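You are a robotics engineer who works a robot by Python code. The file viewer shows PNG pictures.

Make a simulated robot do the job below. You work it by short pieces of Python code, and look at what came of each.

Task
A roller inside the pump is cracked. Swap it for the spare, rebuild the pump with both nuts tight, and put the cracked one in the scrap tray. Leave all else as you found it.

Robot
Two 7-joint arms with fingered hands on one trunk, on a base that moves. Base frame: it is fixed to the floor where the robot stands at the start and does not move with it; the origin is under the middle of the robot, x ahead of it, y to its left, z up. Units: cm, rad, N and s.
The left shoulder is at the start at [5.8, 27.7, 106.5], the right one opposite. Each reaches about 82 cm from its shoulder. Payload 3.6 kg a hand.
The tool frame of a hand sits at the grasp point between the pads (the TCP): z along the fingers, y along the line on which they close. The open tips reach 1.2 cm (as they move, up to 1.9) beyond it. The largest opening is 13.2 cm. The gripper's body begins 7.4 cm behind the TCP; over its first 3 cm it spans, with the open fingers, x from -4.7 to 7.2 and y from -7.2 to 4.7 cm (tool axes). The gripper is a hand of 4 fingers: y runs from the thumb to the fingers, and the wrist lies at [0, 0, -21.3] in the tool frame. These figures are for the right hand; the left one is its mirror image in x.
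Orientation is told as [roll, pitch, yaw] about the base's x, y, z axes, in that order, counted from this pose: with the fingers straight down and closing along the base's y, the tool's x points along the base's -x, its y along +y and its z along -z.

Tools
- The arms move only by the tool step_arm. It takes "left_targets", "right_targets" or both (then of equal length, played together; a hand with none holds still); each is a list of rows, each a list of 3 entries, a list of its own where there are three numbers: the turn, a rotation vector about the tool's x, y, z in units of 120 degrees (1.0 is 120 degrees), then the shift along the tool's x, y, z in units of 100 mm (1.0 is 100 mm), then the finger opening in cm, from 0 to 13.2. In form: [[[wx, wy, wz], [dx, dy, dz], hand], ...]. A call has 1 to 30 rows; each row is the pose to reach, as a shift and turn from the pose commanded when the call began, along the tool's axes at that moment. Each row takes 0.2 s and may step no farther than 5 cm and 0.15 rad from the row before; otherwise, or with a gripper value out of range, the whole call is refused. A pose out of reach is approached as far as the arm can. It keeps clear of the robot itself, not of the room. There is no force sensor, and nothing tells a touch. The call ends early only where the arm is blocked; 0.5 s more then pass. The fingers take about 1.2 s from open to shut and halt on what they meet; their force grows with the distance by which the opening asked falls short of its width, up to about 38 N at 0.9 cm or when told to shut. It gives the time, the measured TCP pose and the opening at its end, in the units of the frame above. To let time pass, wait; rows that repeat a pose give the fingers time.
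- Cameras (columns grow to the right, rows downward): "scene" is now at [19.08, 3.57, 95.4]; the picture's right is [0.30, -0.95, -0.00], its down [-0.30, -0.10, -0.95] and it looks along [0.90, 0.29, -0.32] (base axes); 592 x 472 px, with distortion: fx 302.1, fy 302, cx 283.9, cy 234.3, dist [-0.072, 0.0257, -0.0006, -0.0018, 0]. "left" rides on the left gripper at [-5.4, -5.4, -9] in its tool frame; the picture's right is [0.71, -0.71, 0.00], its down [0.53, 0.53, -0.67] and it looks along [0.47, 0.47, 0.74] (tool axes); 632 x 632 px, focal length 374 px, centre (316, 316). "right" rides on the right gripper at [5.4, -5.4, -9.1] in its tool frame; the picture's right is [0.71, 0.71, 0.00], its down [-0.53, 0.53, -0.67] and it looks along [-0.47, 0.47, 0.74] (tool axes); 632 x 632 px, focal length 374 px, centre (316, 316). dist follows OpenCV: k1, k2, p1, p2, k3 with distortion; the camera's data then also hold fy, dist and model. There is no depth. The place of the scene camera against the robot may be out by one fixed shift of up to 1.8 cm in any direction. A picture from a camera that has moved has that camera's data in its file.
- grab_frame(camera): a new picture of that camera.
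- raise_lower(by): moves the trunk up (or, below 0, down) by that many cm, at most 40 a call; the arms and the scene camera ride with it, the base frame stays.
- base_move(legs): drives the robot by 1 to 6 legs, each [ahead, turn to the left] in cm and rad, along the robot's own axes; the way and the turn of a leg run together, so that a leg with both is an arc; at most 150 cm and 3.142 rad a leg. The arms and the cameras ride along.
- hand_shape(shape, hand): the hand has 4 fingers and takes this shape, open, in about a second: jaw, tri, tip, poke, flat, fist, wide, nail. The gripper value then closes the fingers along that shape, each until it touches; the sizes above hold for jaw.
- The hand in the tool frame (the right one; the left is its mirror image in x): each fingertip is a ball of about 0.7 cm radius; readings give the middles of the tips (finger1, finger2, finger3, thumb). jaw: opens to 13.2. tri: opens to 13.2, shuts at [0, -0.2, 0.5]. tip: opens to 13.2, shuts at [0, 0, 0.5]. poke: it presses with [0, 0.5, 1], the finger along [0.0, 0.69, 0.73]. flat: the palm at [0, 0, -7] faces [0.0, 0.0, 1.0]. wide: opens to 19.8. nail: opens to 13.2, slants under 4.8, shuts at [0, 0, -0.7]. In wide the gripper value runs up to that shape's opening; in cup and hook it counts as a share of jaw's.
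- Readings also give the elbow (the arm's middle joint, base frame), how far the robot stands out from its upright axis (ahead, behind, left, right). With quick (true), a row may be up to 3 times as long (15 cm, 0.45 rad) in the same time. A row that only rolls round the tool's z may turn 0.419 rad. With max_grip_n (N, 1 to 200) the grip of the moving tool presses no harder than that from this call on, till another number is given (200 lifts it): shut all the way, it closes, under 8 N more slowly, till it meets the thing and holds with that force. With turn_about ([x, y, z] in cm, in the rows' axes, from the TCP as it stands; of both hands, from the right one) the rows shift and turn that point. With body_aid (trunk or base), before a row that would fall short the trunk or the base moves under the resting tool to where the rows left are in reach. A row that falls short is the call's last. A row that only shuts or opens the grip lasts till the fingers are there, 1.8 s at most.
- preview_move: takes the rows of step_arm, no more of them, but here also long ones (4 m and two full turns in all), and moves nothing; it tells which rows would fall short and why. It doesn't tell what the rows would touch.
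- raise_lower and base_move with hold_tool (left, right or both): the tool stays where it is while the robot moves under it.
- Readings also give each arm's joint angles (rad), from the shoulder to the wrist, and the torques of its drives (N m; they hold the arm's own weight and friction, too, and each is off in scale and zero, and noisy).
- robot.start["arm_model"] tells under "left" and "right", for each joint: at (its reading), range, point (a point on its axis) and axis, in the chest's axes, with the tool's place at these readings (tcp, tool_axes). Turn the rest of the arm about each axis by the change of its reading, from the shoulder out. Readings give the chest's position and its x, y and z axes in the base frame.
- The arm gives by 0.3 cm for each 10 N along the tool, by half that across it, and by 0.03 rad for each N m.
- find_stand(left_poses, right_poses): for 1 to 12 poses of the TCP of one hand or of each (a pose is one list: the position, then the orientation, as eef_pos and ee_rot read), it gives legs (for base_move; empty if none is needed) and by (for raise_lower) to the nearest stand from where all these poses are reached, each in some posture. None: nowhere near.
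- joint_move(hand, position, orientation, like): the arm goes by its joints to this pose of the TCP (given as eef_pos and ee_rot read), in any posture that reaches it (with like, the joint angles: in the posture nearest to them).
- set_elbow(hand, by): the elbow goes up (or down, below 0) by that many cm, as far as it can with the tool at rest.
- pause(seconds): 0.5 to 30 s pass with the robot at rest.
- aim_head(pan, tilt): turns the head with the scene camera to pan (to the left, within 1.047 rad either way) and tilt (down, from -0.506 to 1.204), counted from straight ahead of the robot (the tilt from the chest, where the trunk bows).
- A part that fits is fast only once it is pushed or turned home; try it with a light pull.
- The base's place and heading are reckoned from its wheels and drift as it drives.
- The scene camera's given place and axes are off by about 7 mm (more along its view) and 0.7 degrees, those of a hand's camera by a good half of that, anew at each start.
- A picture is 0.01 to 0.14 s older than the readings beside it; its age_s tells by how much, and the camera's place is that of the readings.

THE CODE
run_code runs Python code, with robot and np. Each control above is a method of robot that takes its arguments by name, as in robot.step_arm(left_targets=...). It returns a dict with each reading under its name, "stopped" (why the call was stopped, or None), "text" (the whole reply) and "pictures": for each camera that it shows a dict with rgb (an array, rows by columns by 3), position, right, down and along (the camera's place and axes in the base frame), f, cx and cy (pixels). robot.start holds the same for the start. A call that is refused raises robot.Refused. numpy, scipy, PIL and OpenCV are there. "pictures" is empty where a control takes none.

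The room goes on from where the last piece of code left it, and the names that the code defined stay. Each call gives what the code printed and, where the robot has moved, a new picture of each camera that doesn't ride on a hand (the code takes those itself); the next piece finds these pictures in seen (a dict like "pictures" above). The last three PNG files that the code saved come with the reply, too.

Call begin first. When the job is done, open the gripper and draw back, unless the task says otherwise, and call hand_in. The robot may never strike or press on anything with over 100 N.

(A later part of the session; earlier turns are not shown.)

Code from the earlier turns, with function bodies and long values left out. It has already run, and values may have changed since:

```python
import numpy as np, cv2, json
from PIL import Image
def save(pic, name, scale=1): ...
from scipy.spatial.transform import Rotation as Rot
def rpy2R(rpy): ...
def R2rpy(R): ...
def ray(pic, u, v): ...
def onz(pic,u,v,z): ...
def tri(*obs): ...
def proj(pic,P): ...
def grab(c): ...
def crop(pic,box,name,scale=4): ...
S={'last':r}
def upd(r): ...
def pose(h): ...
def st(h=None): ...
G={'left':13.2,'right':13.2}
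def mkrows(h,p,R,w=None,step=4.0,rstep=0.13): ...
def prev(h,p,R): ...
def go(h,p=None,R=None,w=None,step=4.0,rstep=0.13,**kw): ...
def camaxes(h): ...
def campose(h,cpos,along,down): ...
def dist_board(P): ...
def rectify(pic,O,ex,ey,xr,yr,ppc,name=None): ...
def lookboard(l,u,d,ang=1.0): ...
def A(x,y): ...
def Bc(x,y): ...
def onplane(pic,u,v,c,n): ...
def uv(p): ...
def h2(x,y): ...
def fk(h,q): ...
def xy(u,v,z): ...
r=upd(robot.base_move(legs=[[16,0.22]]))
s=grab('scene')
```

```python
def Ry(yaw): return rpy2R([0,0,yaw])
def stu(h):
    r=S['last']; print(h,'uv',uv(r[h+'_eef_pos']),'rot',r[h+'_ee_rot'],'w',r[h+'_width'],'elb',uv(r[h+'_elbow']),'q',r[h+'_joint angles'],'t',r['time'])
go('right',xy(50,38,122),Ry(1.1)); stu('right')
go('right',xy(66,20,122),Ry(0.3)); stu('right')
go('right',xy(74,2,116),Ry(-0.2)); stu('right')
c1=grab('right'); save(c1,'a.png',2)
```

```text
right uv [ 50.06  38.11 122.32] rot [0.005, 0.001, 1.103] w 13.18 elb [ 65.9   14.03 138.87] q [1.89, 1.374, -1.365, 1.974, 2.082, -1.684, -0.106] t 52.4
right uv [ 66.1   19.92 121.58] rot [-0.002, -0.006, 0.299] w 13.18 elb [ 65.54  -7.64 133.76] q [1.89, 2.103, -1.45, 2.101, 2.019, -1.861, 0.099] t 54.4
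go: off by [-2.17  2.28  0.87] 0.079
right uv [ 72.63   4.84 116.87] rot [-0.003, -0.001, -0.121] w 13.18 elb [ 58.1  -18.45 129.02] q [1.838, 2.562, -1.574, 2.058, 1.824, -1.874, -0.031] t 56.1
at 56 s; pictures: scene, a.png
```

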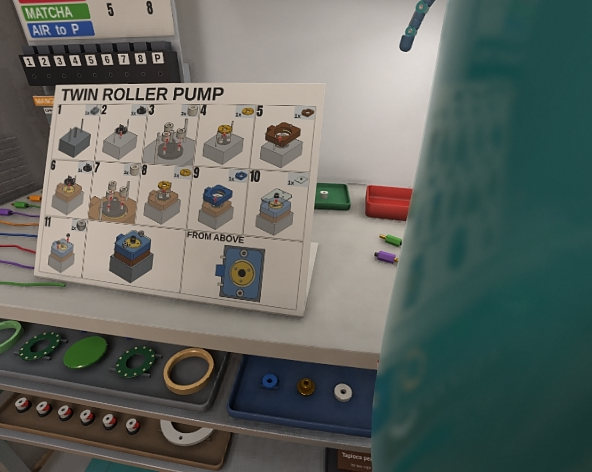

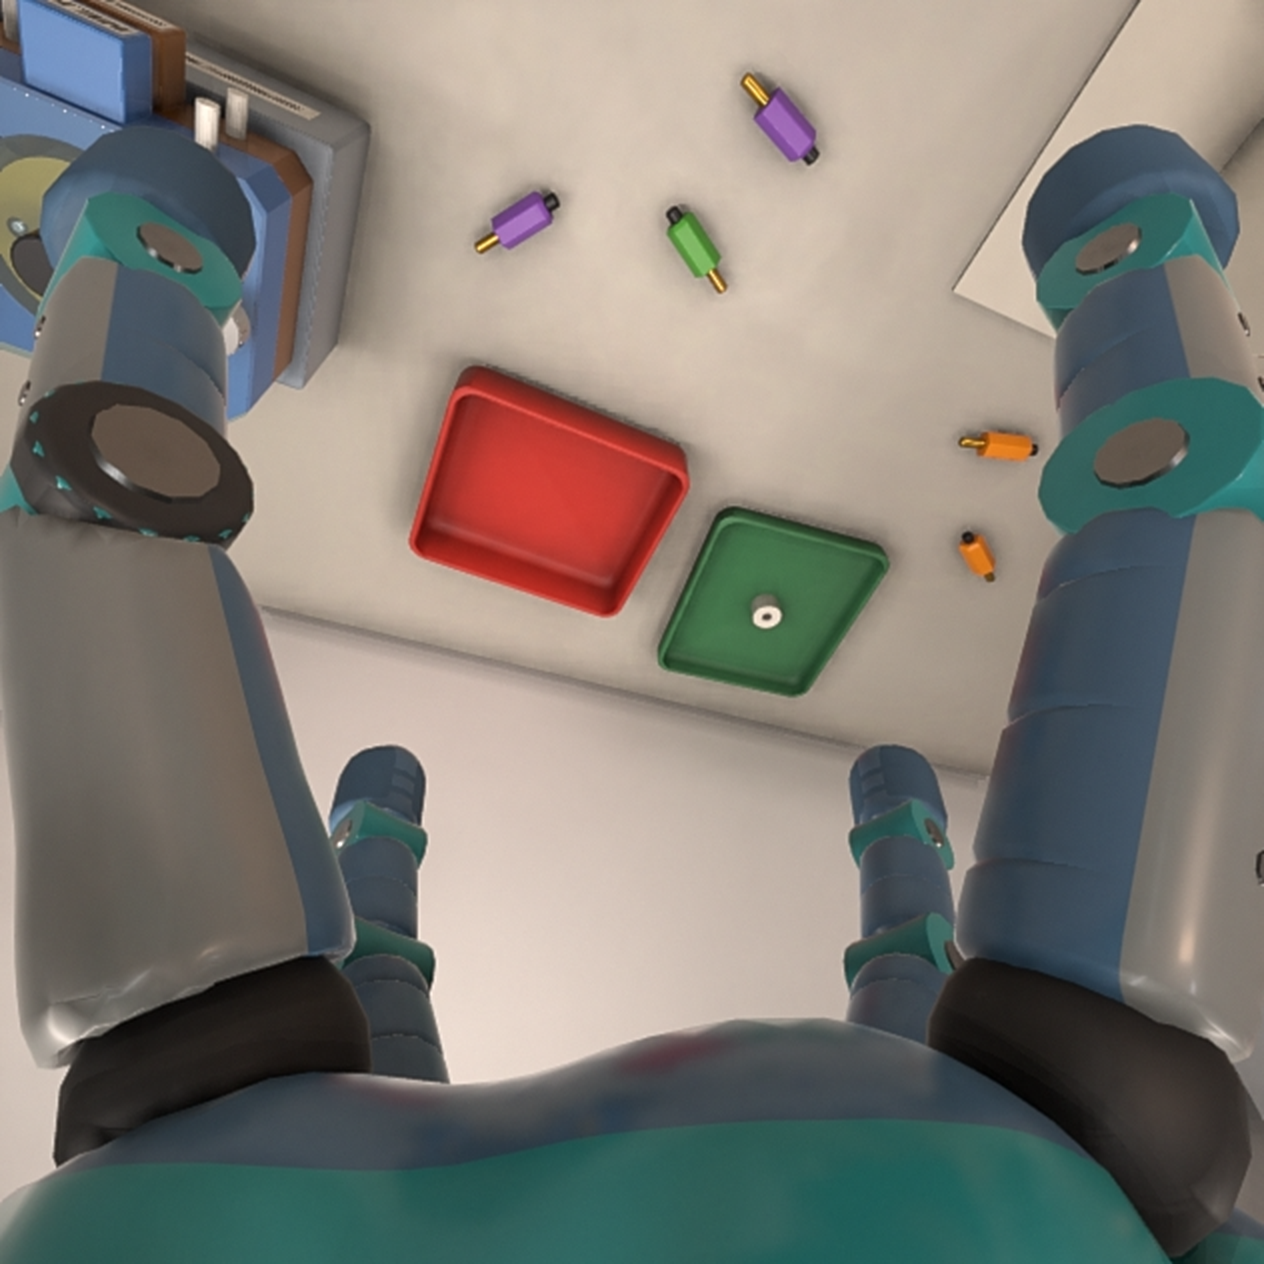

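```python
for n,a,z in [('spare',(766,617),87.2),('boardfoot',(954,291),85.7),('pumpcorner',(371,124),91.5)]:
    print(n,uv(onz(c1,*h2(*a),z)))
go('right',xy(76,7,106),Ry(-0.15)); stu('right')
go('right',xy(84,13,101),Ry(-0.1)); stu('right')
c2=grab('right'); save(c2,'a.png',2)
```

```text
spare [93.26 22.09 87.2 ]
boardfoot [71.36 21.82 85.7 ]
pumpcorner [73.15 -5.7  91.5 ]
right uv [ 75.94   7.11 106.03] rot [-0.002, 0.002, -0.146] w 13.18 elb [ 59.46 -16.64 131.22] q [1.653, 2.461, -1.862, 2.016, 1.737, -1.426, -0.058] t 57.1
right uv [ 84.16  12.97 101.09] rot [0.002, -0.002, -0.102] w 13.18 elb [ 66.22  -7.18 132.57] q [1.642, 2.089, -2.077, 1.621, 1.85, -1.189, -0.209] t 58.1
at 58 s; pictures: scene, a.png
```

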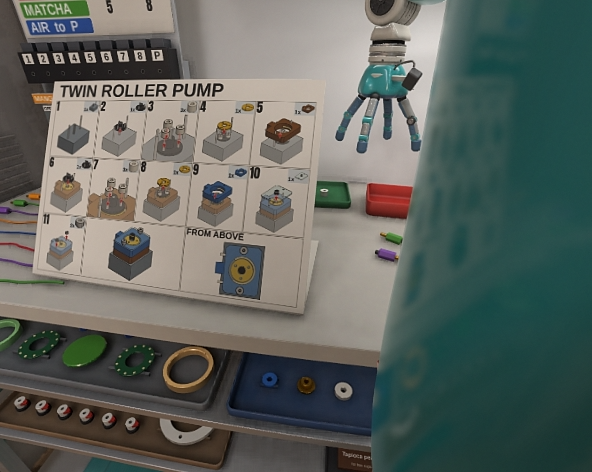

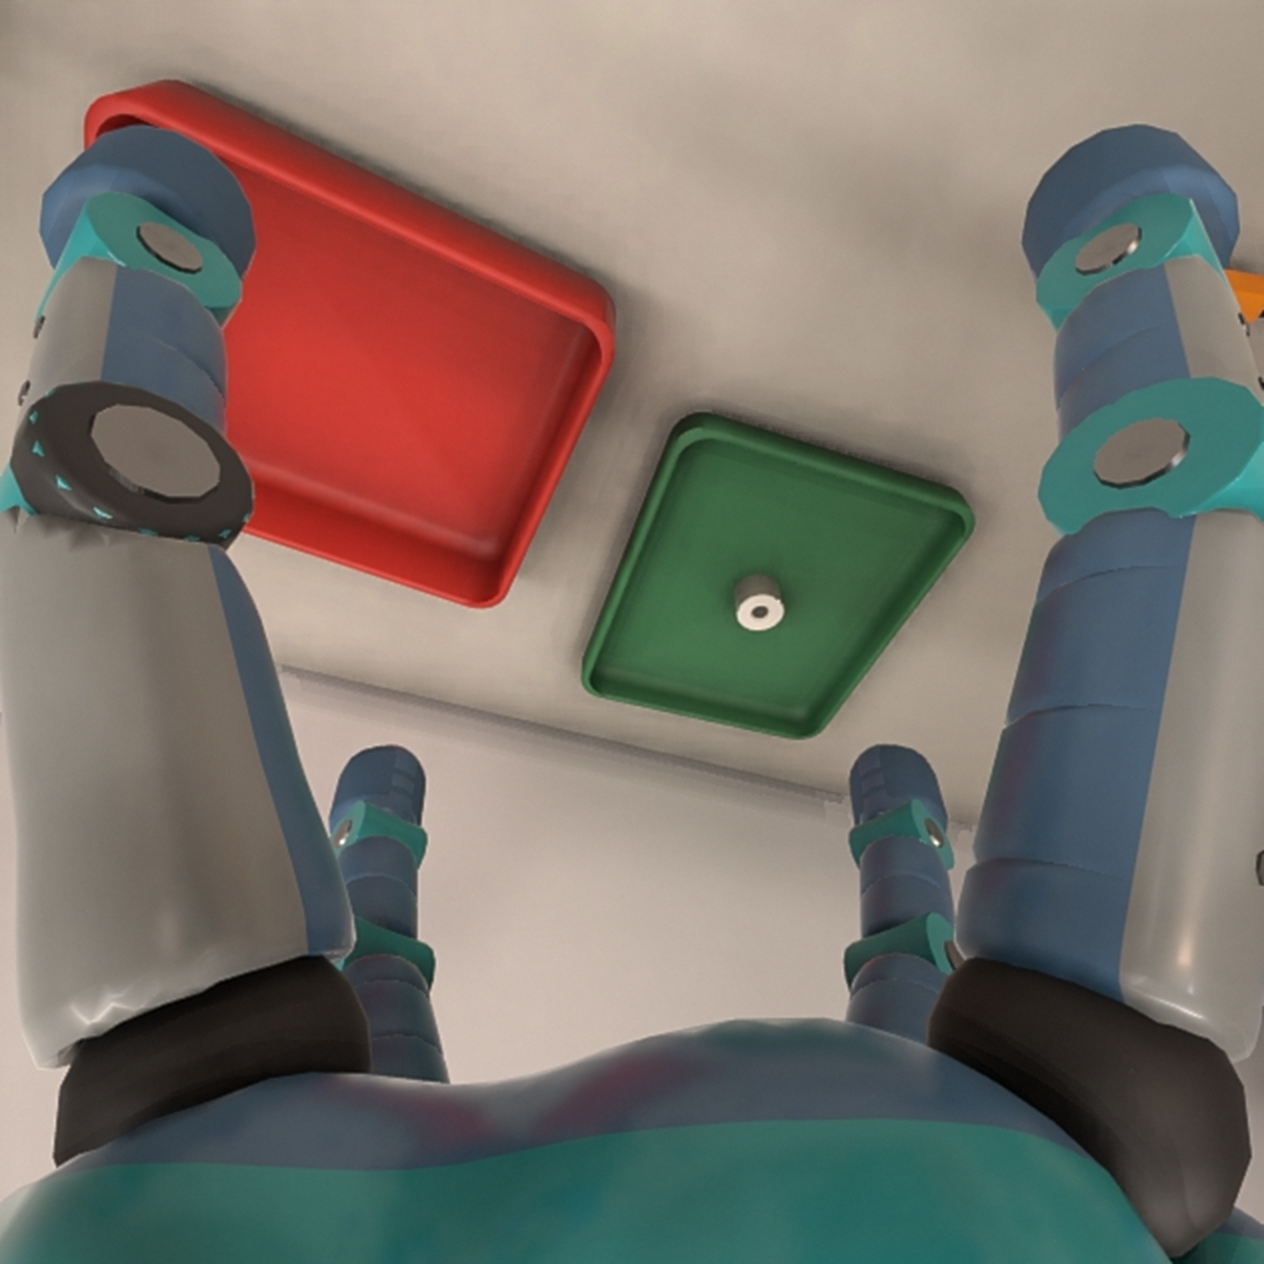

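```python
def shot(h):
    pic=grab(h); p,R=pose(h); pic=dict(pic); pic['tp']=p; pic['tR']=R; pic['h']=h; pic['q']=S['last'][h+'_joint angles']; return pic
def whitecenter(pic,guess,rad=25):
    g=pic['rgb'].astype(float).min(2); u,v=int(guess[0]),int(guess[1])
    sub=g[max(0,v-rad):v+rad,max(0,u-rad):u+rad]; big=cv2.resize(sub,None,fx=8,fy=8,interpolation=cv2.INTER_CUBIC)
    m=(big>0.72*big.max()).astype(np.uint8); cs,_=cv2.findContours(m,cv2.RETR_EXTERNAL,cv2.CHAIN_APPROX_NONE)
    c=max(cs,key=cv2.contourArea); (x,y),(a,b),an=cv2.fitEllipse(c)
    return np.array([(x+0.5)/8-0.5+max(0,u-rad),(y+0.5)/8-0.5+max(0,v-rad)]),max(a,b)/8
views=[shot('right')]
sp=onz(c2,*h2(759,612),87.2); print(uv(sp))
for du,dv,z,yaw in [(-2,-1,96,-0.1),(-2,-1,96,0.7),(-2,-1,96,1.5),(-2,-1,96,-0.9),(-2,-1,96,-1.7),(-1,0,92,-0.9),(-1,0,92,0.3)]:
    go('right',xy(uv(sp)[0]+du,uv(sp)[1]+dv,z),Ry(yaw)); upd(robot.pause(seconds=0.5)); stu('right'); views.append(shot('right'))
obs=[]
for v_ in views:
    cc,d=whitecenter(v_,proj(v_,sp)[0],35); obs.append(cc); 
    dist=(sp-np.array(v_['position']))@np.array(v_['along'])
    print(cc,proj(v_,sp)[0],d*dist/v_['f'], v_['tR'].T@(np.array(v_['position'])-v_['tp']))
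print(tri(*[(v_,*o) for v_,o in zip(views,obs)]))
save(views[-1],'a.png',2)
```

```text
[93.42 22.15 87.2 ]
right uv [91.22 21.06 96.31] rot [0.002, -0.002, -0.102] w 13.18 elb [ 69.82   5.91 130.22] q [1.417, 1.623, -2.133, 1.08, 2.246, -1.052, -0.452] t 59.8
right uv [91.54 21.29 95.74] rot [-0.003, 0.001, 0.699] w 13.18 elb [ 70.35   5.82 129.32] q [1.302, 1.613, -1.979, 1.049, 2.203, -1.084, -1.246] t 62.0
right uv [91.41 20.94 96.09] rot [0.005, 0.003, 1.502] w 13.18 elb [ 70.11   5.19 129.13] q [1.253, 1.63, -1.899, 1.054, 2.171, -1.107, -2.039] t 64.4
right uv [91.47 21.49 95.86] rot [0.003, 0.002, -0.898] w 13.18 elb [ 69.99   6.05 130.23] q [1.375, 1.606, -2.094, 1.056, 2.25, -1.054, 0.339] t 69.0
right uv [91.45 20.87 96.04] rot [0.003, -0.003, -1.697] w 13.18 elb [ 70.09   6.06 130.13] q [1.395, 1.613, -2.119, 1.061, 2.255, -1.056, 1.133] t 71.4
right uv [92.35 22.32 91.94] rot [0.0, 0.005, -0.906] w 13.18 elb [ 70.27   8.61 126.44] q [1.168, 1.496, -1.941, 0.899, 2.299, -1.042, 0.288] t 73.6
right uv [92.37 22.11 92.12] rot [-0.001, 0.002, 0.302] w 13.18 elb [ 70.4    7.51 125.97] q [1.075, 1.506, -1.777, 0.902, 2.206, -1.073, -0.892] t 76.5
[379.64 305.87] [379.02 305.48] 1.8412898067936825 [ 5.43 -5.39 -9.14]
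[322.88 234.57] [320.28 233.13] 1.806971927594153 [ 5.46 -5.48 -8.91]
[281.85 221.1 ] [289.05 219.7 ] 1.8422045252355286 [ 5.37 -5.41 -9.03]
[257.67 184.19] [269.   190.29] 1.892393679190489 [ 5.21 -5.29 -9.01]
[356.36 215.73] [344.77 215.01] 1.8276294735574716 [ 5.23 -5.36 -9.13]
[379.18 167.34] [364.35 181.23] 1.9825174307962108 [ 5.49 -5.59 -9.12]
[336.22 248.77] [322.59 253.81] 1.7985564487389916 [ 5.45 -5.45 -9.03]
[297.71 247.07] [299.74 247.09] 1.7740275092894098 [ 5.43 -5.47 -8.93]
(array([82.7 , 50.21, 86.16]), [0.16, 0.07, 0.06, 0.09, 0.15, 0.11, 0.03, 0.12])
at 76 s; pictures: scene, a.png
```

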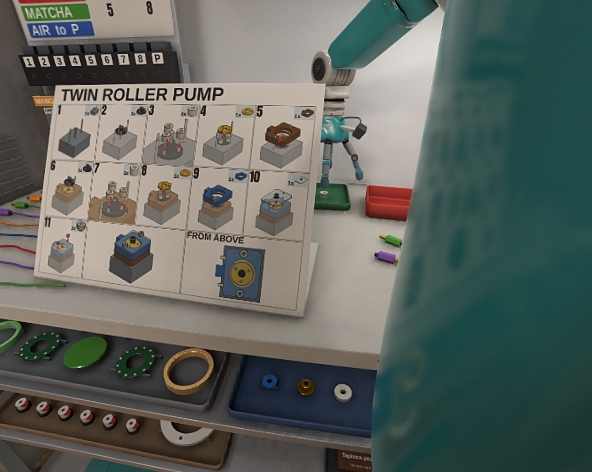

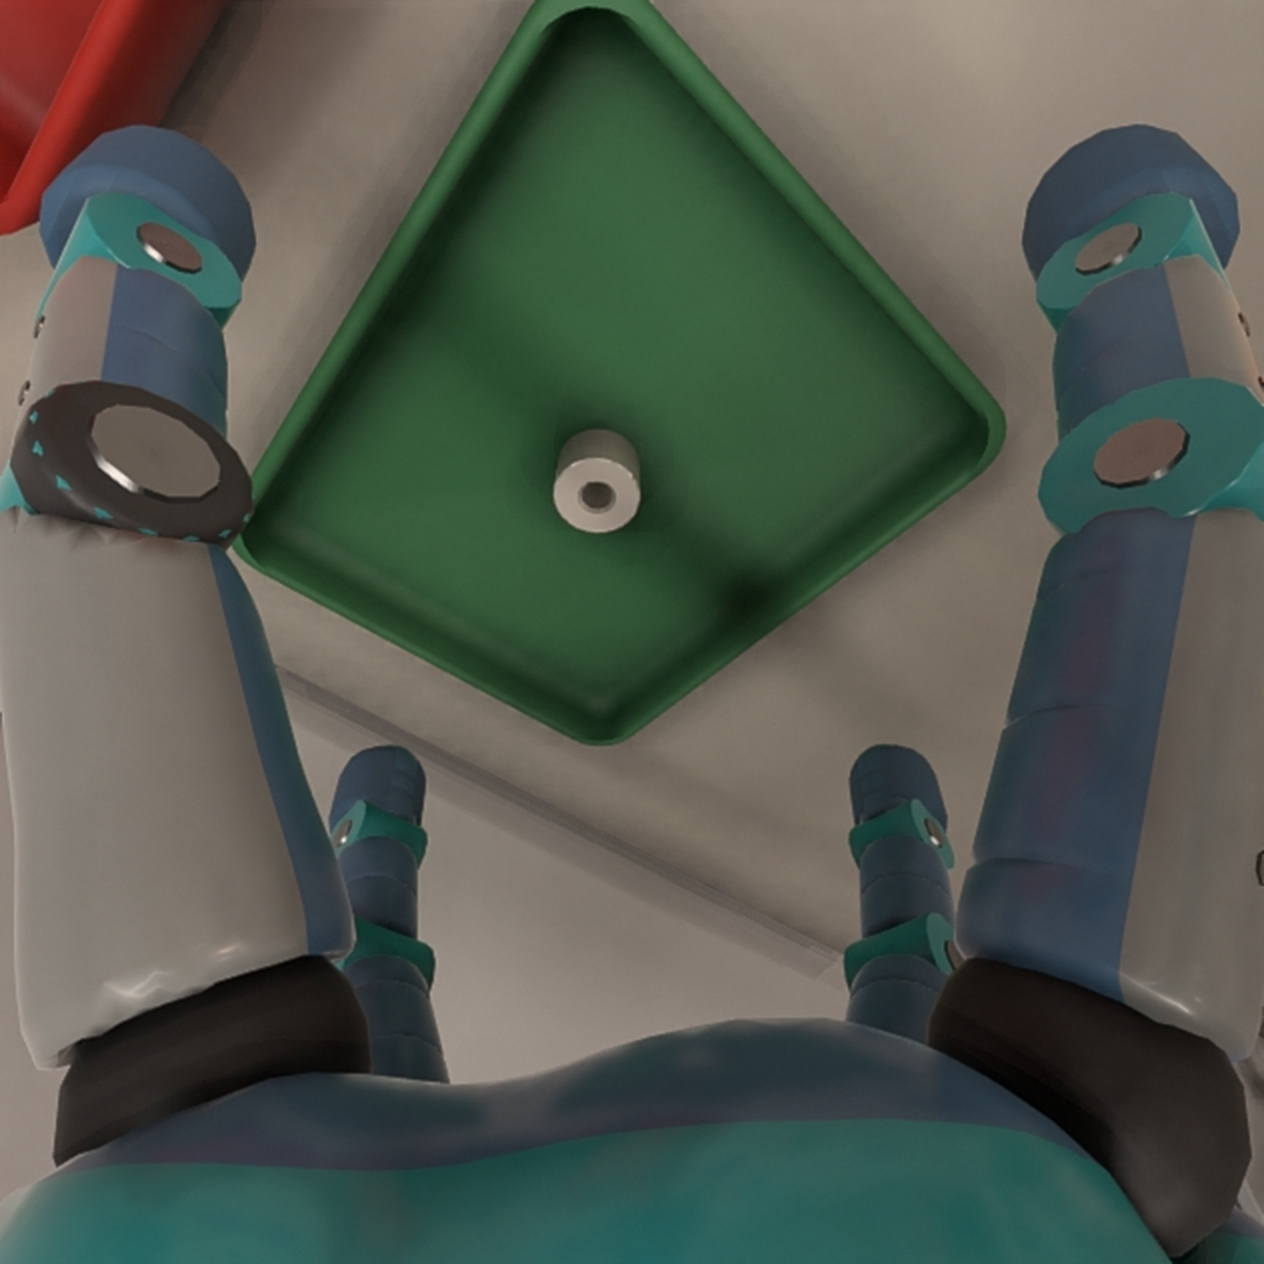

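```python
from scipy.optimize import least_squares
for k in ('position','right','down','along'): print(k,repr(list(map(float,views[-1][k]))))
def camRt(pic): return np.array([pic['right'],pic['down'],pic['along']],float).T, np.array(pic['position'],float)
def corr(pic,x):
    Rc,t=camRt(pic); R2=Rc@Rot.from_rotvec(x[3:6]).as_matrix(); t2=t+Rc@x[:3]
    q=dict(pic); q['right'],q['down'],q['along']=R2[:,0],R2[:,1],R2[:,2]; q['position']=t2; return q
def res(x,vs,ob):
    out=[]
    for v_,o in zip(vs,ob): out+=list(proj(corr(v_,x),x[6:9])[0]-o)
    return np.array(out+list(x[:3]/0.3*0.5)+list(x[3:6]/0.005*0.5))
sol=least_squares(res,np.r_[np.zeros(6),sp],args=(views,obs)); print(np.round(sol.x,4)); print(res(sol.x,views,obs))
Ms=[v_['tR'].T@camRt(v_)[0] for v_ in views]; print(np.mean(Ms,0)); print([np.round(Rot.from_matrix(np.mean(Ms,0).T@m).as_rotvec(),4) for m in Ms])
for i in range(3):
    r=upd(robot.pause(seconds=0.5)); g=grab('right'); print(r['right_eef_pos'],g['position'])
```

```text
position [77.68, 42.41, 101.07]
right [-0.8854, 0.465, 0.0014]
down [0.3473, 0.6592, 0.667]
along [0.3092, 0.5909, -0.7451]
[ 0.06  0.2   0.14  0.01 -0.01 -0.   82.72 50.17 86.2 ]
[-0.12 -0.19  0.34  1.08  1.12 -0.39 -0.95 -1.02 -0.38 -2.67 -0.38  1.85
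  0.56 -0.13 -0.2   1.21  0.1   0.34  0.23  0.92 -0.51 -0.11]
[[ 0.71 -0.53 -0.47]
 [ 0.71  0.53  0.47]
 [-0.   -0.67  0.74]]
[array([-0.,  0.,  0.]), array([ 0., -0., -0.]), array([-0.,  0., -0.]), array([-0., -0.,  0.]), array([ 0., -0.,  0.]), array([ 0.,  0., -0.]), array([ 0., -0.,  0.]), array([-0.,  0.,  0.])]
[81.2, 49.26, 92.2] [ 77.68  42.41 101.07]
[81.2, 49.27, 92.21] [ 77.68  42.41 101.07]
[81.19, 49.27, 92.2] [ 77.68  42.41 101.07]
at 78 s; pictures: scene
```

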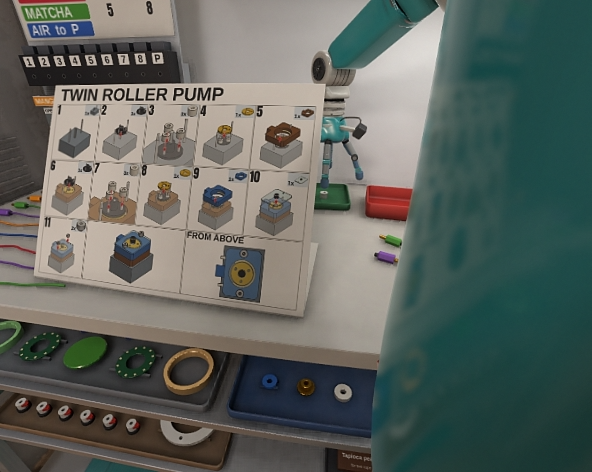

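```python
import time
np.set_printoptions(precision=3,suppress=True)
CAL={'left':[],'right':[]}
for v_ in views: CAL['right'].append((v_['tR'].T@camRt(v_)[0], v_['tR'].T@(camRt(v_)[1]-v_['tp'])))
def orth(M):
    U_,_,V_=np.linalg.svd(M); return U_@V_
Mr=orth(np.mean([c[0] for c in CAL['right']],0)); print(np.round(Mr,4).tolist(), np.mean([c[1] for c in CAL['right']],0))
s_=np.sqrt(.5); ca=0.7445; sa=np.sqrt(1-ca*ca)
t0=time.time(); g=grab('right'); print('grab',time.time()-t0)
robot.hand_shape(shape='tip',hand='right'); 
r=upd(robot.step_arm(right_targets=[[[0,0,0],[0,0,0],3.5]])); G['right']=3.5; print(r['right_fingertips'],r['right_width']); save(grab('right'),'a.png',1.5)
robot.hand_shape(shape='nail',hand='right'); 
r=upd(robot.step_arm(right_targets=[[[0,0,0],[0,0,0],3.5]])); print(r['right_fingertips'],r['right_width']); save(grab('right'),'b.png',1.5)
robot.hand_shape(shape='jaw',hand='right'); 
r=upd(robot.step_arm(right_targets=[[[0,0,0],[0,0,0],3.5]])); print(r['right_fingertips'],r['right_width']); save(grab('right'),'c.png',1.5)
```

```text
[[0.7071, -0.5263, -0.4723], [0.7072, 0.526, 0.4725], [-0.0002, -0.668, 0.7441]] [ 5.383 -5.43  -9.039]
grab 0.7222447395324707
[[9.18, 0.01, -0.53], [0.0, 1.82, 0.32], [-9.11, 0.02, -0.51], [-0.04, -2.19, 0.37]] 3.19
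[[9.16, -0.03, -0.5], [-0.05, 2.33, -0.76], [-9.18, -0.03, -0.58], [-0.05, -2.31, -0.71]] 3.35
[[1.79, -0.01, 0.3], [0.04, 1.85, 0.29], [-1.78, 0.01, 0.3], [0.03, -2.18, 0.49]] 3.42
at 88 s; pictures: scene, a.png, b.png, c.png
```

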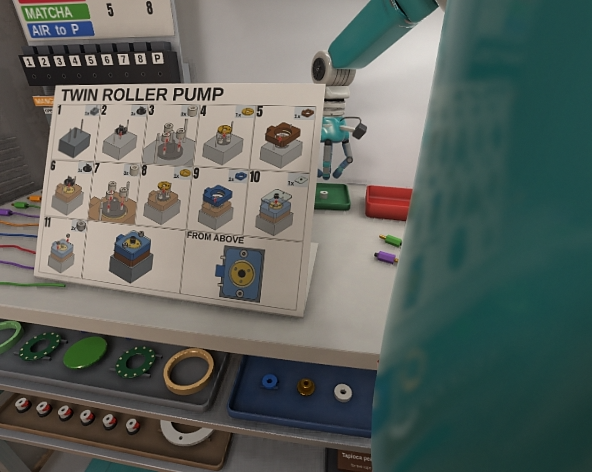

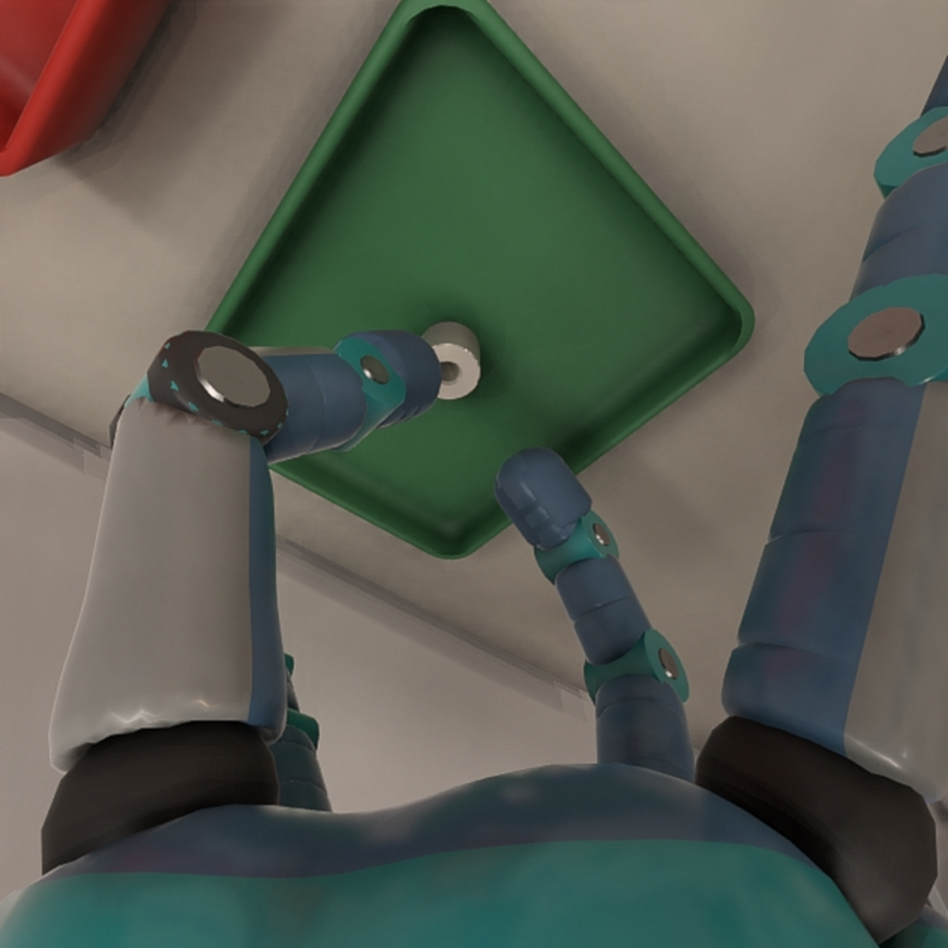

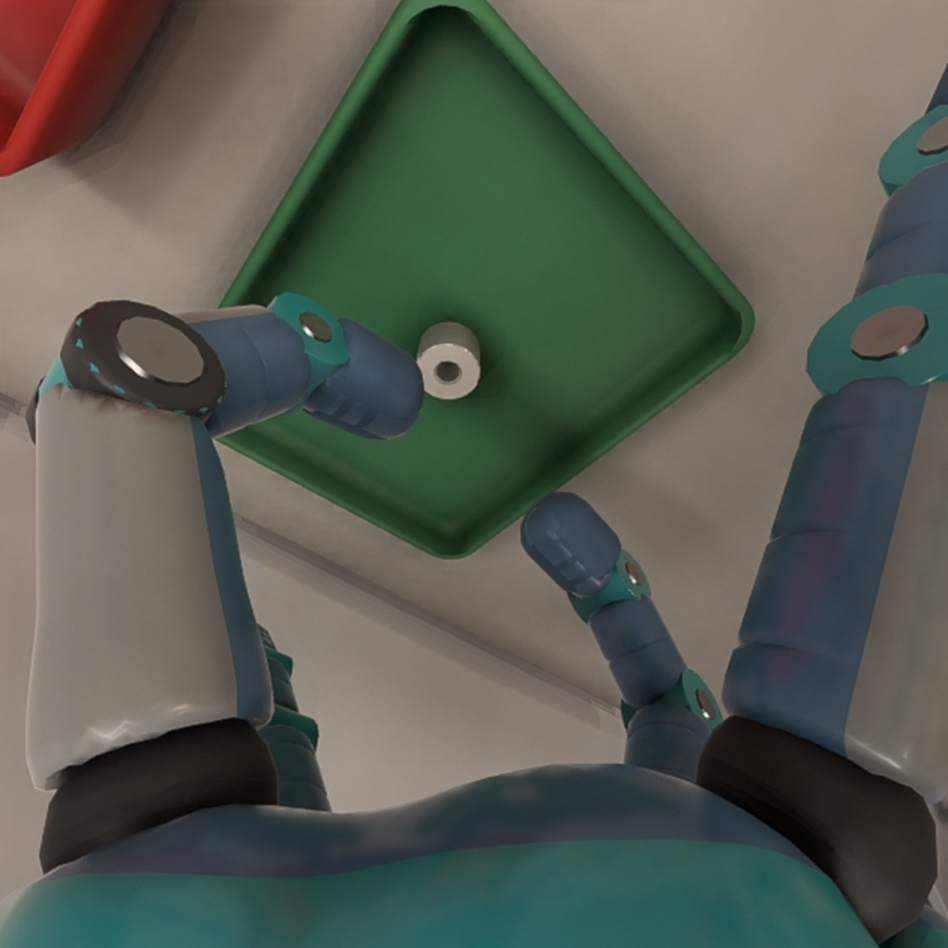

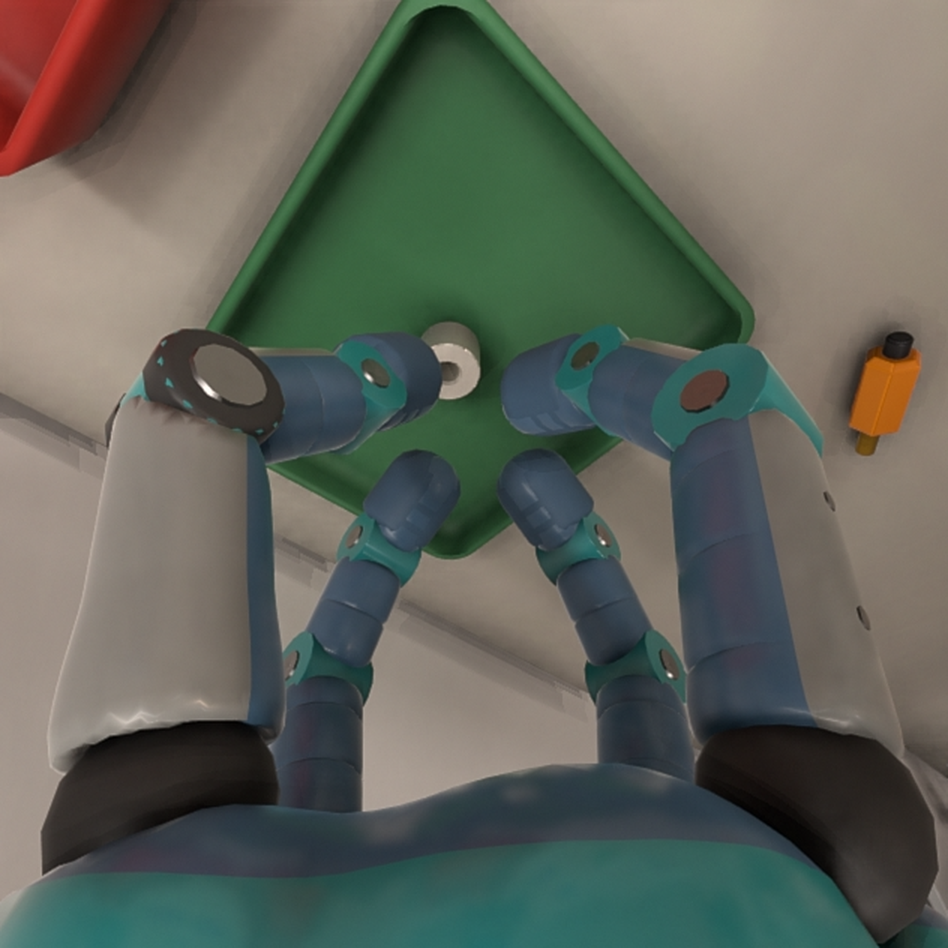

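```python
from PIL import ImageDraw
MNOM={'right':np.array([[0.70711,-0.52616,-0.47240],[0.70711,0.52616,0.47240],[0,-0.66807,0.74410]])}
MNOM['right']=orth(MNOM['right'])
MNOM['left']=orth(np.array([[0.70711,0.52616,0.47240],[-0.70711,0.52616,0.47240],[0,-0.66807,0.74410]]))
CP={'right':np.array([5.40,-5.40,-9.05]),'left':np.array([-5.40,-5.40,-9.05])}
XC={'right':sol.x[:6].copy(),'left':np.zeros(6)}
PS={}
def shot(h):
    raw=dict(grab(h)); Rc,t=camRt(raw); R=orth(Rc@MNOM[h].T); p=t-R@CP[h]
    pm,Rm=pose(h); CAL[h].append((Rm.T@Rc,Rm.T@(t-pm)))
    raw['tp']=p; raw['tR']=R; raw['h']=h; raw['tips']=np.array(S['last'][h+'_fingertips'])
    pic=corr(raw,XC[h]); pic['raw']=raw; PS[h]=(p,R,S['last']['time']); return pic
def xpose(h):
    if h not in PS or PS[h][2]!=S['last']['time']: shot(h)
    return PS[h][0].copy(),PS[h][1].copy()
def rowsto(h,wps,step=4.0,rstep=0.13,p0R0=None):
    # wps: list of (p,R,w); straight pieces between them, as rows from the present pose
    p0,Ra=p0R0 if p0R0 is not None else xpose(h); rows=[]; pc,Rc=p0,Ra
    for p,R,w in wps:
        p=pc if p is None else np.array(p,float); R=Rc if R is None else R
        if w is not None: G[h]=w
        rv=Rot.from_matrix(Rc.T@R).as_rotvec()
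        n=int(max(1,np.ceil(np.linalg.norm(p-pc)/step-1e-6),np.ceil(np.linalg.norm(rv)/rstep-1e-6)))
        for i in range(1,n+1):
            pi=pc+(p-pc)*i/n; Ri=Rc@Rot.from_rotvec(rv*i/n).as_matrix()
            rows.append([list(Rot.from_matrix(Ra.T@Ri).as_rotvec()/np.radians(120)),list(Ra.T@(pi-p0)/10),G[h]])
        pc,Rc=p,R
    return rows
def mv(h,p=None,R=None,w=None,step=4.0,rstep=0.13,fix=0,quiet=False,**kw):
    p0,Ra=xpose(h); p=p0 if p is None else np.array(p,float); R=Ra if R is None else R
    while True:
        rows=rowsto(h,[(p,R,w)],step,rstep)
        r=upd(robot.step_arm(**{h+'_targets':rows[:30]},**kw))
        if len(rows)<=30 or r.get('stopped') or 'short' in r['text']: break
    for i in range(fix):
        pe,Re=xpose(h)
        if r.get('stopped') or (np.linalg.norm(pe-p)<0.03 and Rot.from_matrix(Re.T@R).magnitude()<0.004): break
        r=upd(robot.step_arm(**{h+'_targets':rowsto(h,[(p,R,None)])}))
    pe,Re=xpose(h); er=Rot.from_matrix(R@Re.T).as_rotvec()
    if not quiet or np.linalg.norm(pe-p)>0.3: print(h,'at',np.round(uv(pe),2),'err',np.round(uv(pe-p),2),'roterr',np.round(er,3),'w',r[h+'_width'],'q7',r[h+'_joint angles'][6],'elb',np.round(uv(r[h+'_elbow'])))
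    if 'short' in r['text']: print([l for l in r['text'].split('\n') if 'short' in l])
    return r
def grip(h,w,n=1,**kw):
    G[h]=w; r=upd(robot.step_arm(**{h+'_targets':[[[0,0,0],[0,0,0],w]]*n},**kw)); print(h,'width',r[h+'_width'],'tips',r[h+'_fingertips']); return r
def shape(h,s):
    r=upd(robot.hand_shape(shape=s,hand=h)); G[h]=r[h+'_width'] if r[h+'_width']<13.2 else 13.2; return r
def circ(c,r,n=48,R=None):
    a=np.linspace(0,2*np.pi,n+1); P=np.stack([r*np.cos(a),r*np.sin(a),0*a],1)
    return np.array(c,float)+(P if R is None else P@R.T)
def overlay(pic,curves,box,scale,name=None,gain=1.0):
    box=[int(b) for b in box]
    arr=pic['rgb'] if gain==1 else np.clip(255*(pic['rgb']/255.)**(1/gain),0,255).astype(np.uint8)
    im=Image.fromarray(arr).crop(box); im=im.resize((int(im.width*scale),int(im.height*scale)),Image.BICUBIC); d=ImageDraw.Draw(im)
    cols=['red','lime','cyan','magenta','yellow','orange']
    for i,c in enumerate(curves):
        q=(proj(pic,c)+0.5-np.array(box[:2]))*scale
        if len(q)==1: x,y=q[0]; d.line([x-5,y,x+5,y],fill=cols[i%6]); d.line([x,y-5,x,y+5],fill=cols[i%6])
        else:
            for x,y in q: d.ellipse([x-1,y-1,x+1,y+1],fill=cols[i%6])
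    if name: im.save(name)
    return im
def around(pic,P,rad):
    u,v=proj(pic,P)[0]; return (int(u-rad),int(v-rad),int(u-rad)+2*rad,int(v-rad)+2*rad)
def sheet(ims,name,cols=None):
    cols=cols or len(ims); w=max(i.width for i in ims); hh=max(i.height for i in ims); rows=(len(ims)+cols-1)//cols
    S_=Image.new('RGB',(w*cols,hh*rows))
    for k,i in enumerate(ims): S_.paste(i,((k%cols)*w,(k//cols)*hh))
    S_.save(name)
r=grip('right',3.5,3)
sp=sol.x[6:9].copy()
vv=[corr(v_,XC['right']) for v_ in views]
sheet([overlay(v_,[circ(sp,0.95),circ(sp-[0,0,1.4],0.95),circ(sp,0.4)],around(v_,sp,45),6) for v_ in (vv[0],vv[1],vv[6],vv[7])],'a.png',2)
```

```text
right width 3.53 tips [[2.41, 0.0, 0.53], [0.03, 2.48, 0.49], [-2.46, -0.07, 0.59], [-0.03, -2.39, 0.47]]
at 89 s; pictures: scene, a.png
```

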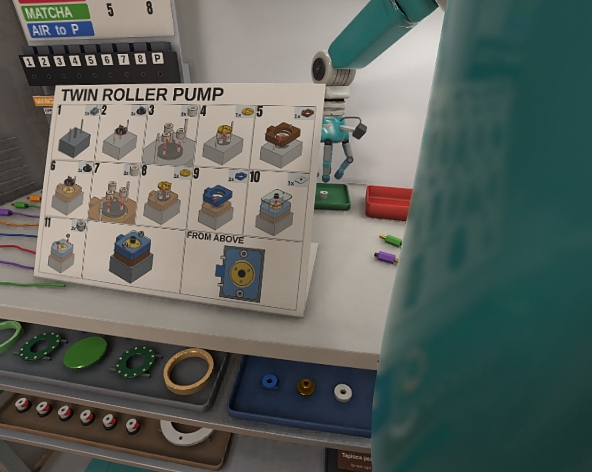

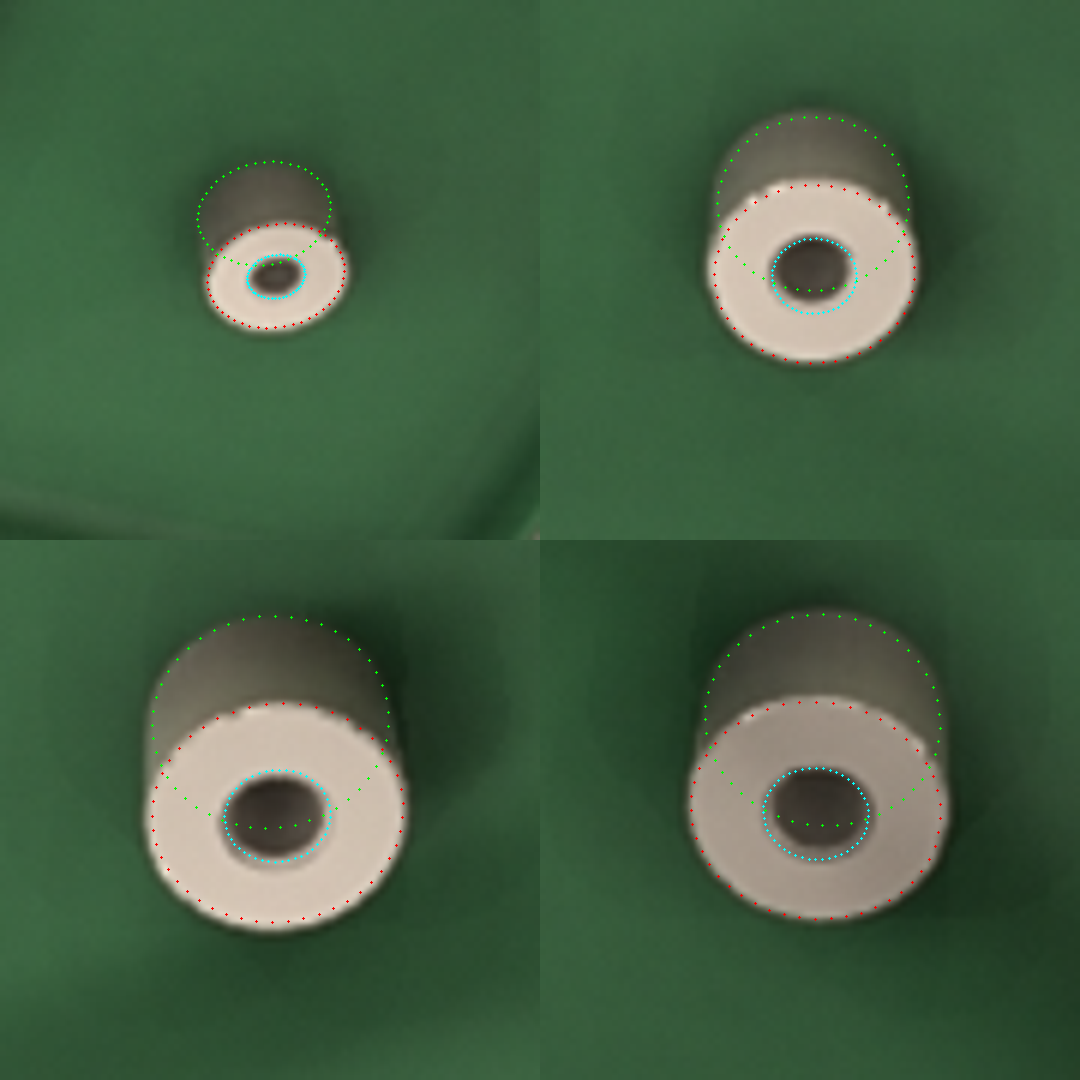

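```python
mv('right',sp+[0,0,3.0],Ry(-0.1),fix=2)
a=shot('right'); 
mv('right',sp+[0,0,0.05],Ry(-0.1),step=1.0,fix=1)
b=shot('right')
sheet([overlay(v_,[circ(sp,1.0),circ(sp-[0,0,1.4],1.0)],around(v_,sp,110),3) for v_ in (a,b)],'a.png')
```

```text
right at [93.99 22.54 89.03] err [-0.1  -0.   -0.17] roterr [ 0.002 -0.005  0.002] w 3.53 q7 -0.628 elb [ 70.  11. 122.]
right at [94.14 22.41 86.71] err [ 0.06 -0.14  0.46] roterr [-0.001  0.007  0.   ] w 3.35 q7 -0.667 elb [ 70.  12. 119.]
at 93 s; pictures: scene, a.png
```

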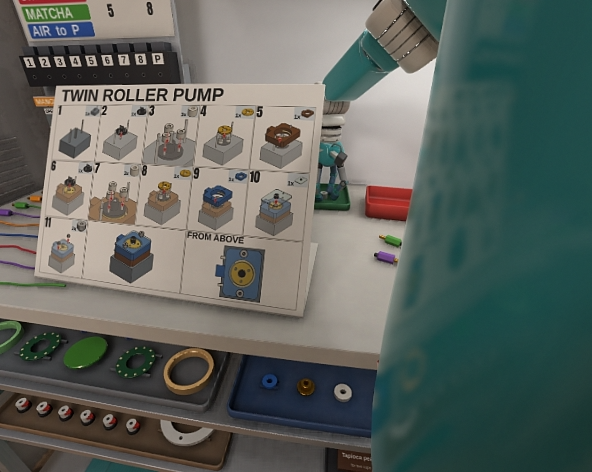

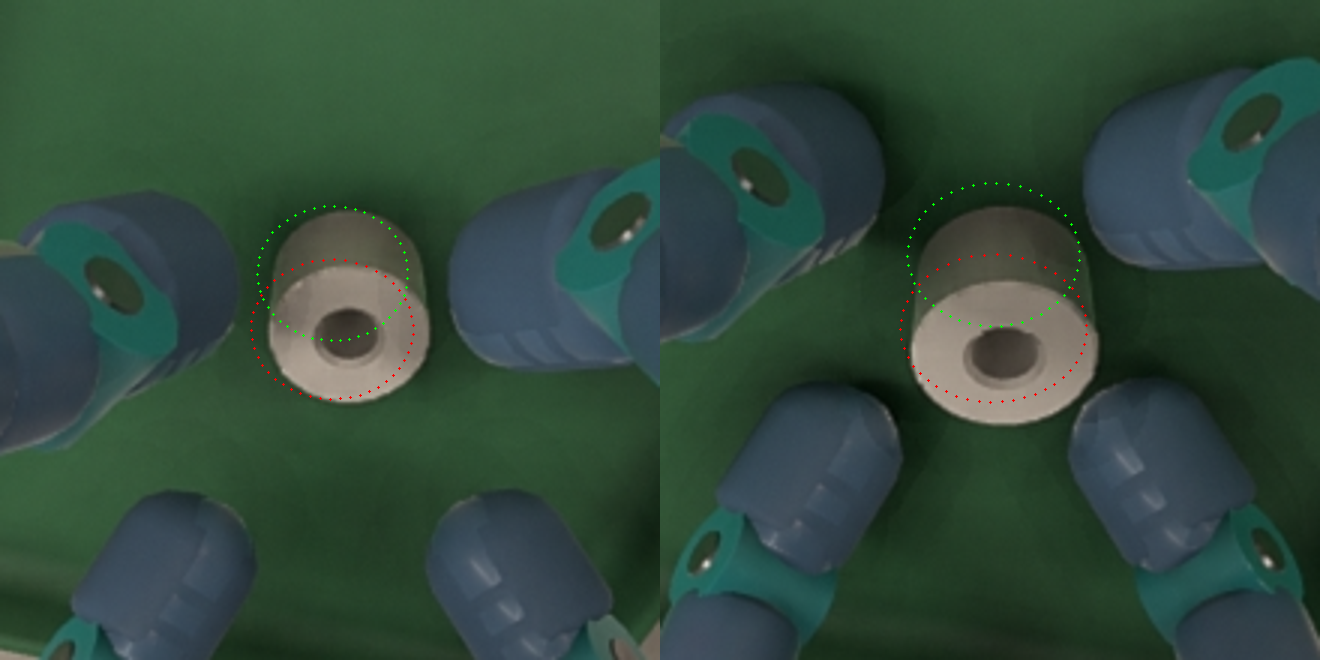

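```python
def rel(h,d=(0,0,0),yaw=0,w=None,n=1,**kw):
    # shift in the base frame, from the commanded pose
    R=xpose(h)[1]
    if w is not None: G[h]=w
    rv=R.T@np.array([0,0,yaw]); dd=R.T@np.array(d,float)
    rows=[[list(rv*i/n/np.radians(120)),list(dd*i/n/10),G[h]] for i in range(1,n+1)]
    return upd(robot.step_arm(**{h+'_targets':rows},**kw))
print(S['last']['right_fingertips'],S['last']['right_joint torques'])
for i in range(5):
    r=rel('right',[0,0,0.3]); b=shot('right'); cc,d=whitecenter(b,proj(b,sp)[0]+[2,6],40)
    print(uv(b['tp']),uv(r['right_eef_pos']),r['right_width'],np.array(r['right_fingertips'])[:,2],r['right_joint torques'],cc-proj(b,sp)[0],r['chest position'],b['age_s'])
```

```text
[[2.36, -0.06, 0.49], [0.03, 2.48, 0.49], [-2.46, -0.07, 0.59], [0.04, -2.37, 0.62]] [7.44, 6.62, 1.71, -0.89, 0.49, 0.2, 0.06]
[94.127 22.524 86.743] [94.1   22.633 86.8  ] 3.45 [0.49 0.49 0.59 0.52] [8.33, 9.53, 2.06, -2.11, 0.2, 0.01, 0.06] [-4.049 18.947] [7.53, 14.78, 123.28] 0.051
[93.968 22.652 86.766] [94.03  22.613 86.76 ] 3.45 [0.51 0.49 0.59 0.47] [9.7, 11.49, 2.5, -3.51, -0.01, -0.11, -0.04] [ 1.244 10.388] [7.42, 14.87, 123.37] 0.054
[93.884 22.567 87.102] [93.896 22.52  87.12 ] 3.4 [0.51 0.49 0.59 0.47] [9.51, 11.43, 2.05, -3.46, -0.03, 0.05, 0.0] [1.348 8.831] [7.42, 14.86, 123.37] 0.051
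[93.866 22.702 87.305] [94.027 22.604 87.55 ] 3.4 [0.51 0.49 0.59 0.47] [9.48, 11.39, 2.05, -3.29, 0.02, -0.1, 0.0] [4.527 7.197] [7.41, 14.87, 123.37] 0.048
[93.912 22.55  87.692] [93.883 22.545 87.66 ] 3.4 [0.51 0.49 0.59 0.47] [9.69, 10.91, 2.42, -3.62, -0.06, -0.12, -0.04] [ 0.516 10.598] [7.42, 14.86, 123.37] 0.028
at 96 s; pictures: scene
```

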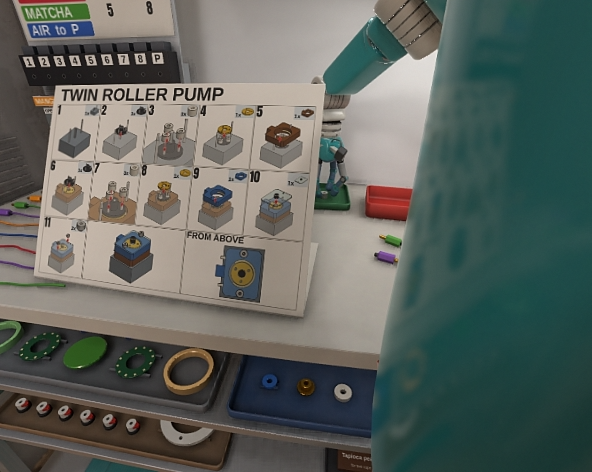

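```python
d=xy(94.0,22.55,86.95)-np.array(xy(93.9,22.57,87.66))
rel('right',d)
r=grip('right',0,1,max_grip_n=8); r=grip('right',0,3)
a=shot('right')
rel('right',[0,0,3.2],n=4); r=grip('right',0,1)
b=shot('right')
sheet([overlay(v_,[[v_['tp']]],(206,170,426,390),3) for v_ in (a,b)],'a.png')
```

```text
right width 1.22 tips [[1.43, -0.05, 0.54], [0.01, 1.32, 0.45], [-1.34, 0.08, 0.57], [-0.05, -1.33, 0.48]]
right width 1.35 tips [[1.43, -0.05, 0.54], [0.01, 1.32, 0.45], [-1.25, 0.08, 0.5], [-0.05, -1.33, 0.48]]
right width 1.35 tips [[1.43, -0.05, 0.54], [0.01, 1.32, 0.45], [-1.25, 0.08, 0.5], [-0.05, -1.33, 0.48]]
at 100 s; pictures: scene, a.png
```

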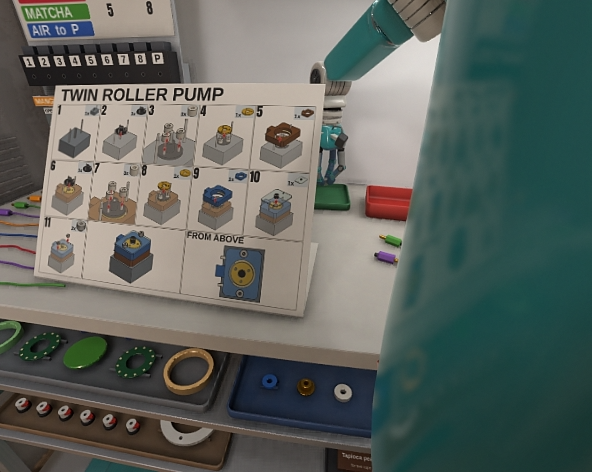

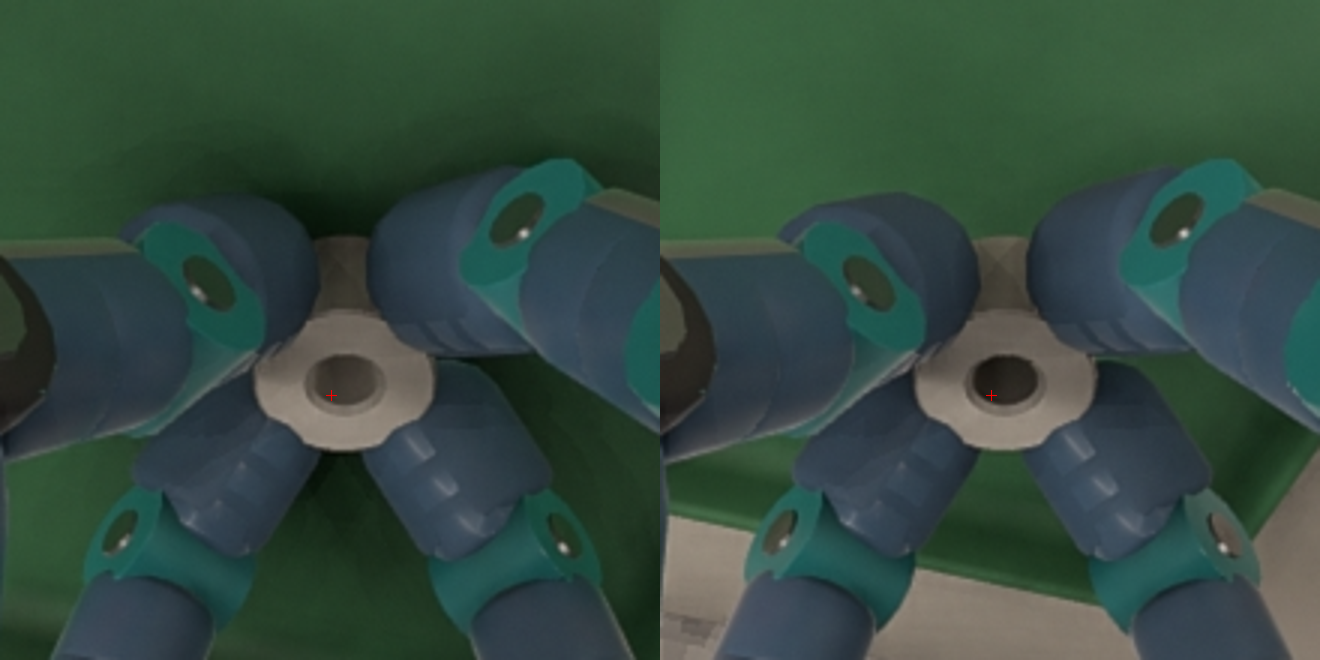

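```python
mv('right',xy(90,19,98),Ry(-0.1))
mv('right',xy(82,12,103),Ry(-0.1))
mv('right',xy(73,8,116),Ry(0.0))
mv('right',xy(66,20,122),Ry(0.3))
mv('right',xy(50,38,122),Ry(0.8))
mv('right',xy(36,44,122),Ry(1.0))
st()
r=upd(robot.base_move(legs=[[0,-1.2]])); st()
upd(robot.aim_head(pan=-0.3,tilt=0.5))
s=grab('scene'); save(s,'a.png',2)
print(uv(list(r['robot x, y, heading'][:2])+[0]))
print(proj(s,[[82.6,9.43,98.38],[83.21,48.28,85.7],[44.53,36.76,85.7]]))
```

```text
right at [89.91 18.98 97.95] err [-0.09 -0.02 -0.05] roterr [0.003 0.002 0.004] w 1.35 q7 -0.353 elb [ 70.   2. 131.]
right at [ 82.02  11.95 103.03] err [ 0.02 -0.05  0.03] roterr [0.002 0.003 0.006] w 1.35 q7 -0.178 elb [ 64.  -9. 135.]
right at [ 73.13   7.99 116.19] err [ 0.13 -0.01  0.19] roterr [-0.003 -0.005 -0.004] w 1.35 q7 -0.173 elb [ 58. -16. 136.]
right at [ 66.02  20.   121.89] err [ 0.02 -0.   -0.11] roterr [ 0.002  0.003 -0.004] w 1.35 q7 0.049 elb [ 65.  -8. 136.]
right at [ 50.27  38.33 121.96] err [ 0.27  0.33 -0.04] roterr [-0.     0.004 -0.001] w 1.33 q7 0.269 elb [ 67.  16. 135.]
right at [ 35.84  43.54 121.96] err [-0.16 -0.46 -0.04] roterr [ 0.    -0.002  0.009] w 1.33 q7 0.4 elb [ 59.  28. 136.]
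left pos [-30.01, 44.02, 129.92] rot [0.005, 0.005, 0.945] w 13.2 jaw q [1.909, 1.765, -1.152, 2.037, -0.901, 1.991, -1.321] elb [-48.17, 25.51, 138.05]
right pos [20.79, 52.45, 122.1] rot [0.003, 0.002, 0.991] w 1.33 jaw q [1.763, 0.86, -1.079, 1.829, 1.963, -1.787, 0.4] elb [47.3, 44.79, 136.17]
t 108.5 base [7.54, 14.55, 1.545] chest [7.41, 14.91, 123.4] trunk [-51.0, 16.6]
left pos [21.06, 64.29, 130.09] rot [0.004, -0.001, -0.288] w 13.2 jaw q [1.911, 1.761, -1.15, 2.037, -0.897, 1.991, -1.314] elb [-2.17, 75.54, 137.96]
right pos [46.0, 19.26, 122.18] rot [0.005, 0.003, -0.242] w 1.34 jaw q [1.761, 0.867, -1.075, 1.833, 1.965, -1.787, 0.398] elb [47.59, -8.71, 136.35]
t 112.4 base [6.05, 19.41, 0.308] chest [6.15, 19.4, 123.34] trunk [-51.1, 16.5]
[11.683 16.639  0.   ]
[[349.598 154.044]
 [162.283 212.326]
 [139.537 367.808]]
at 114 s; pictures: scene, a.png
```

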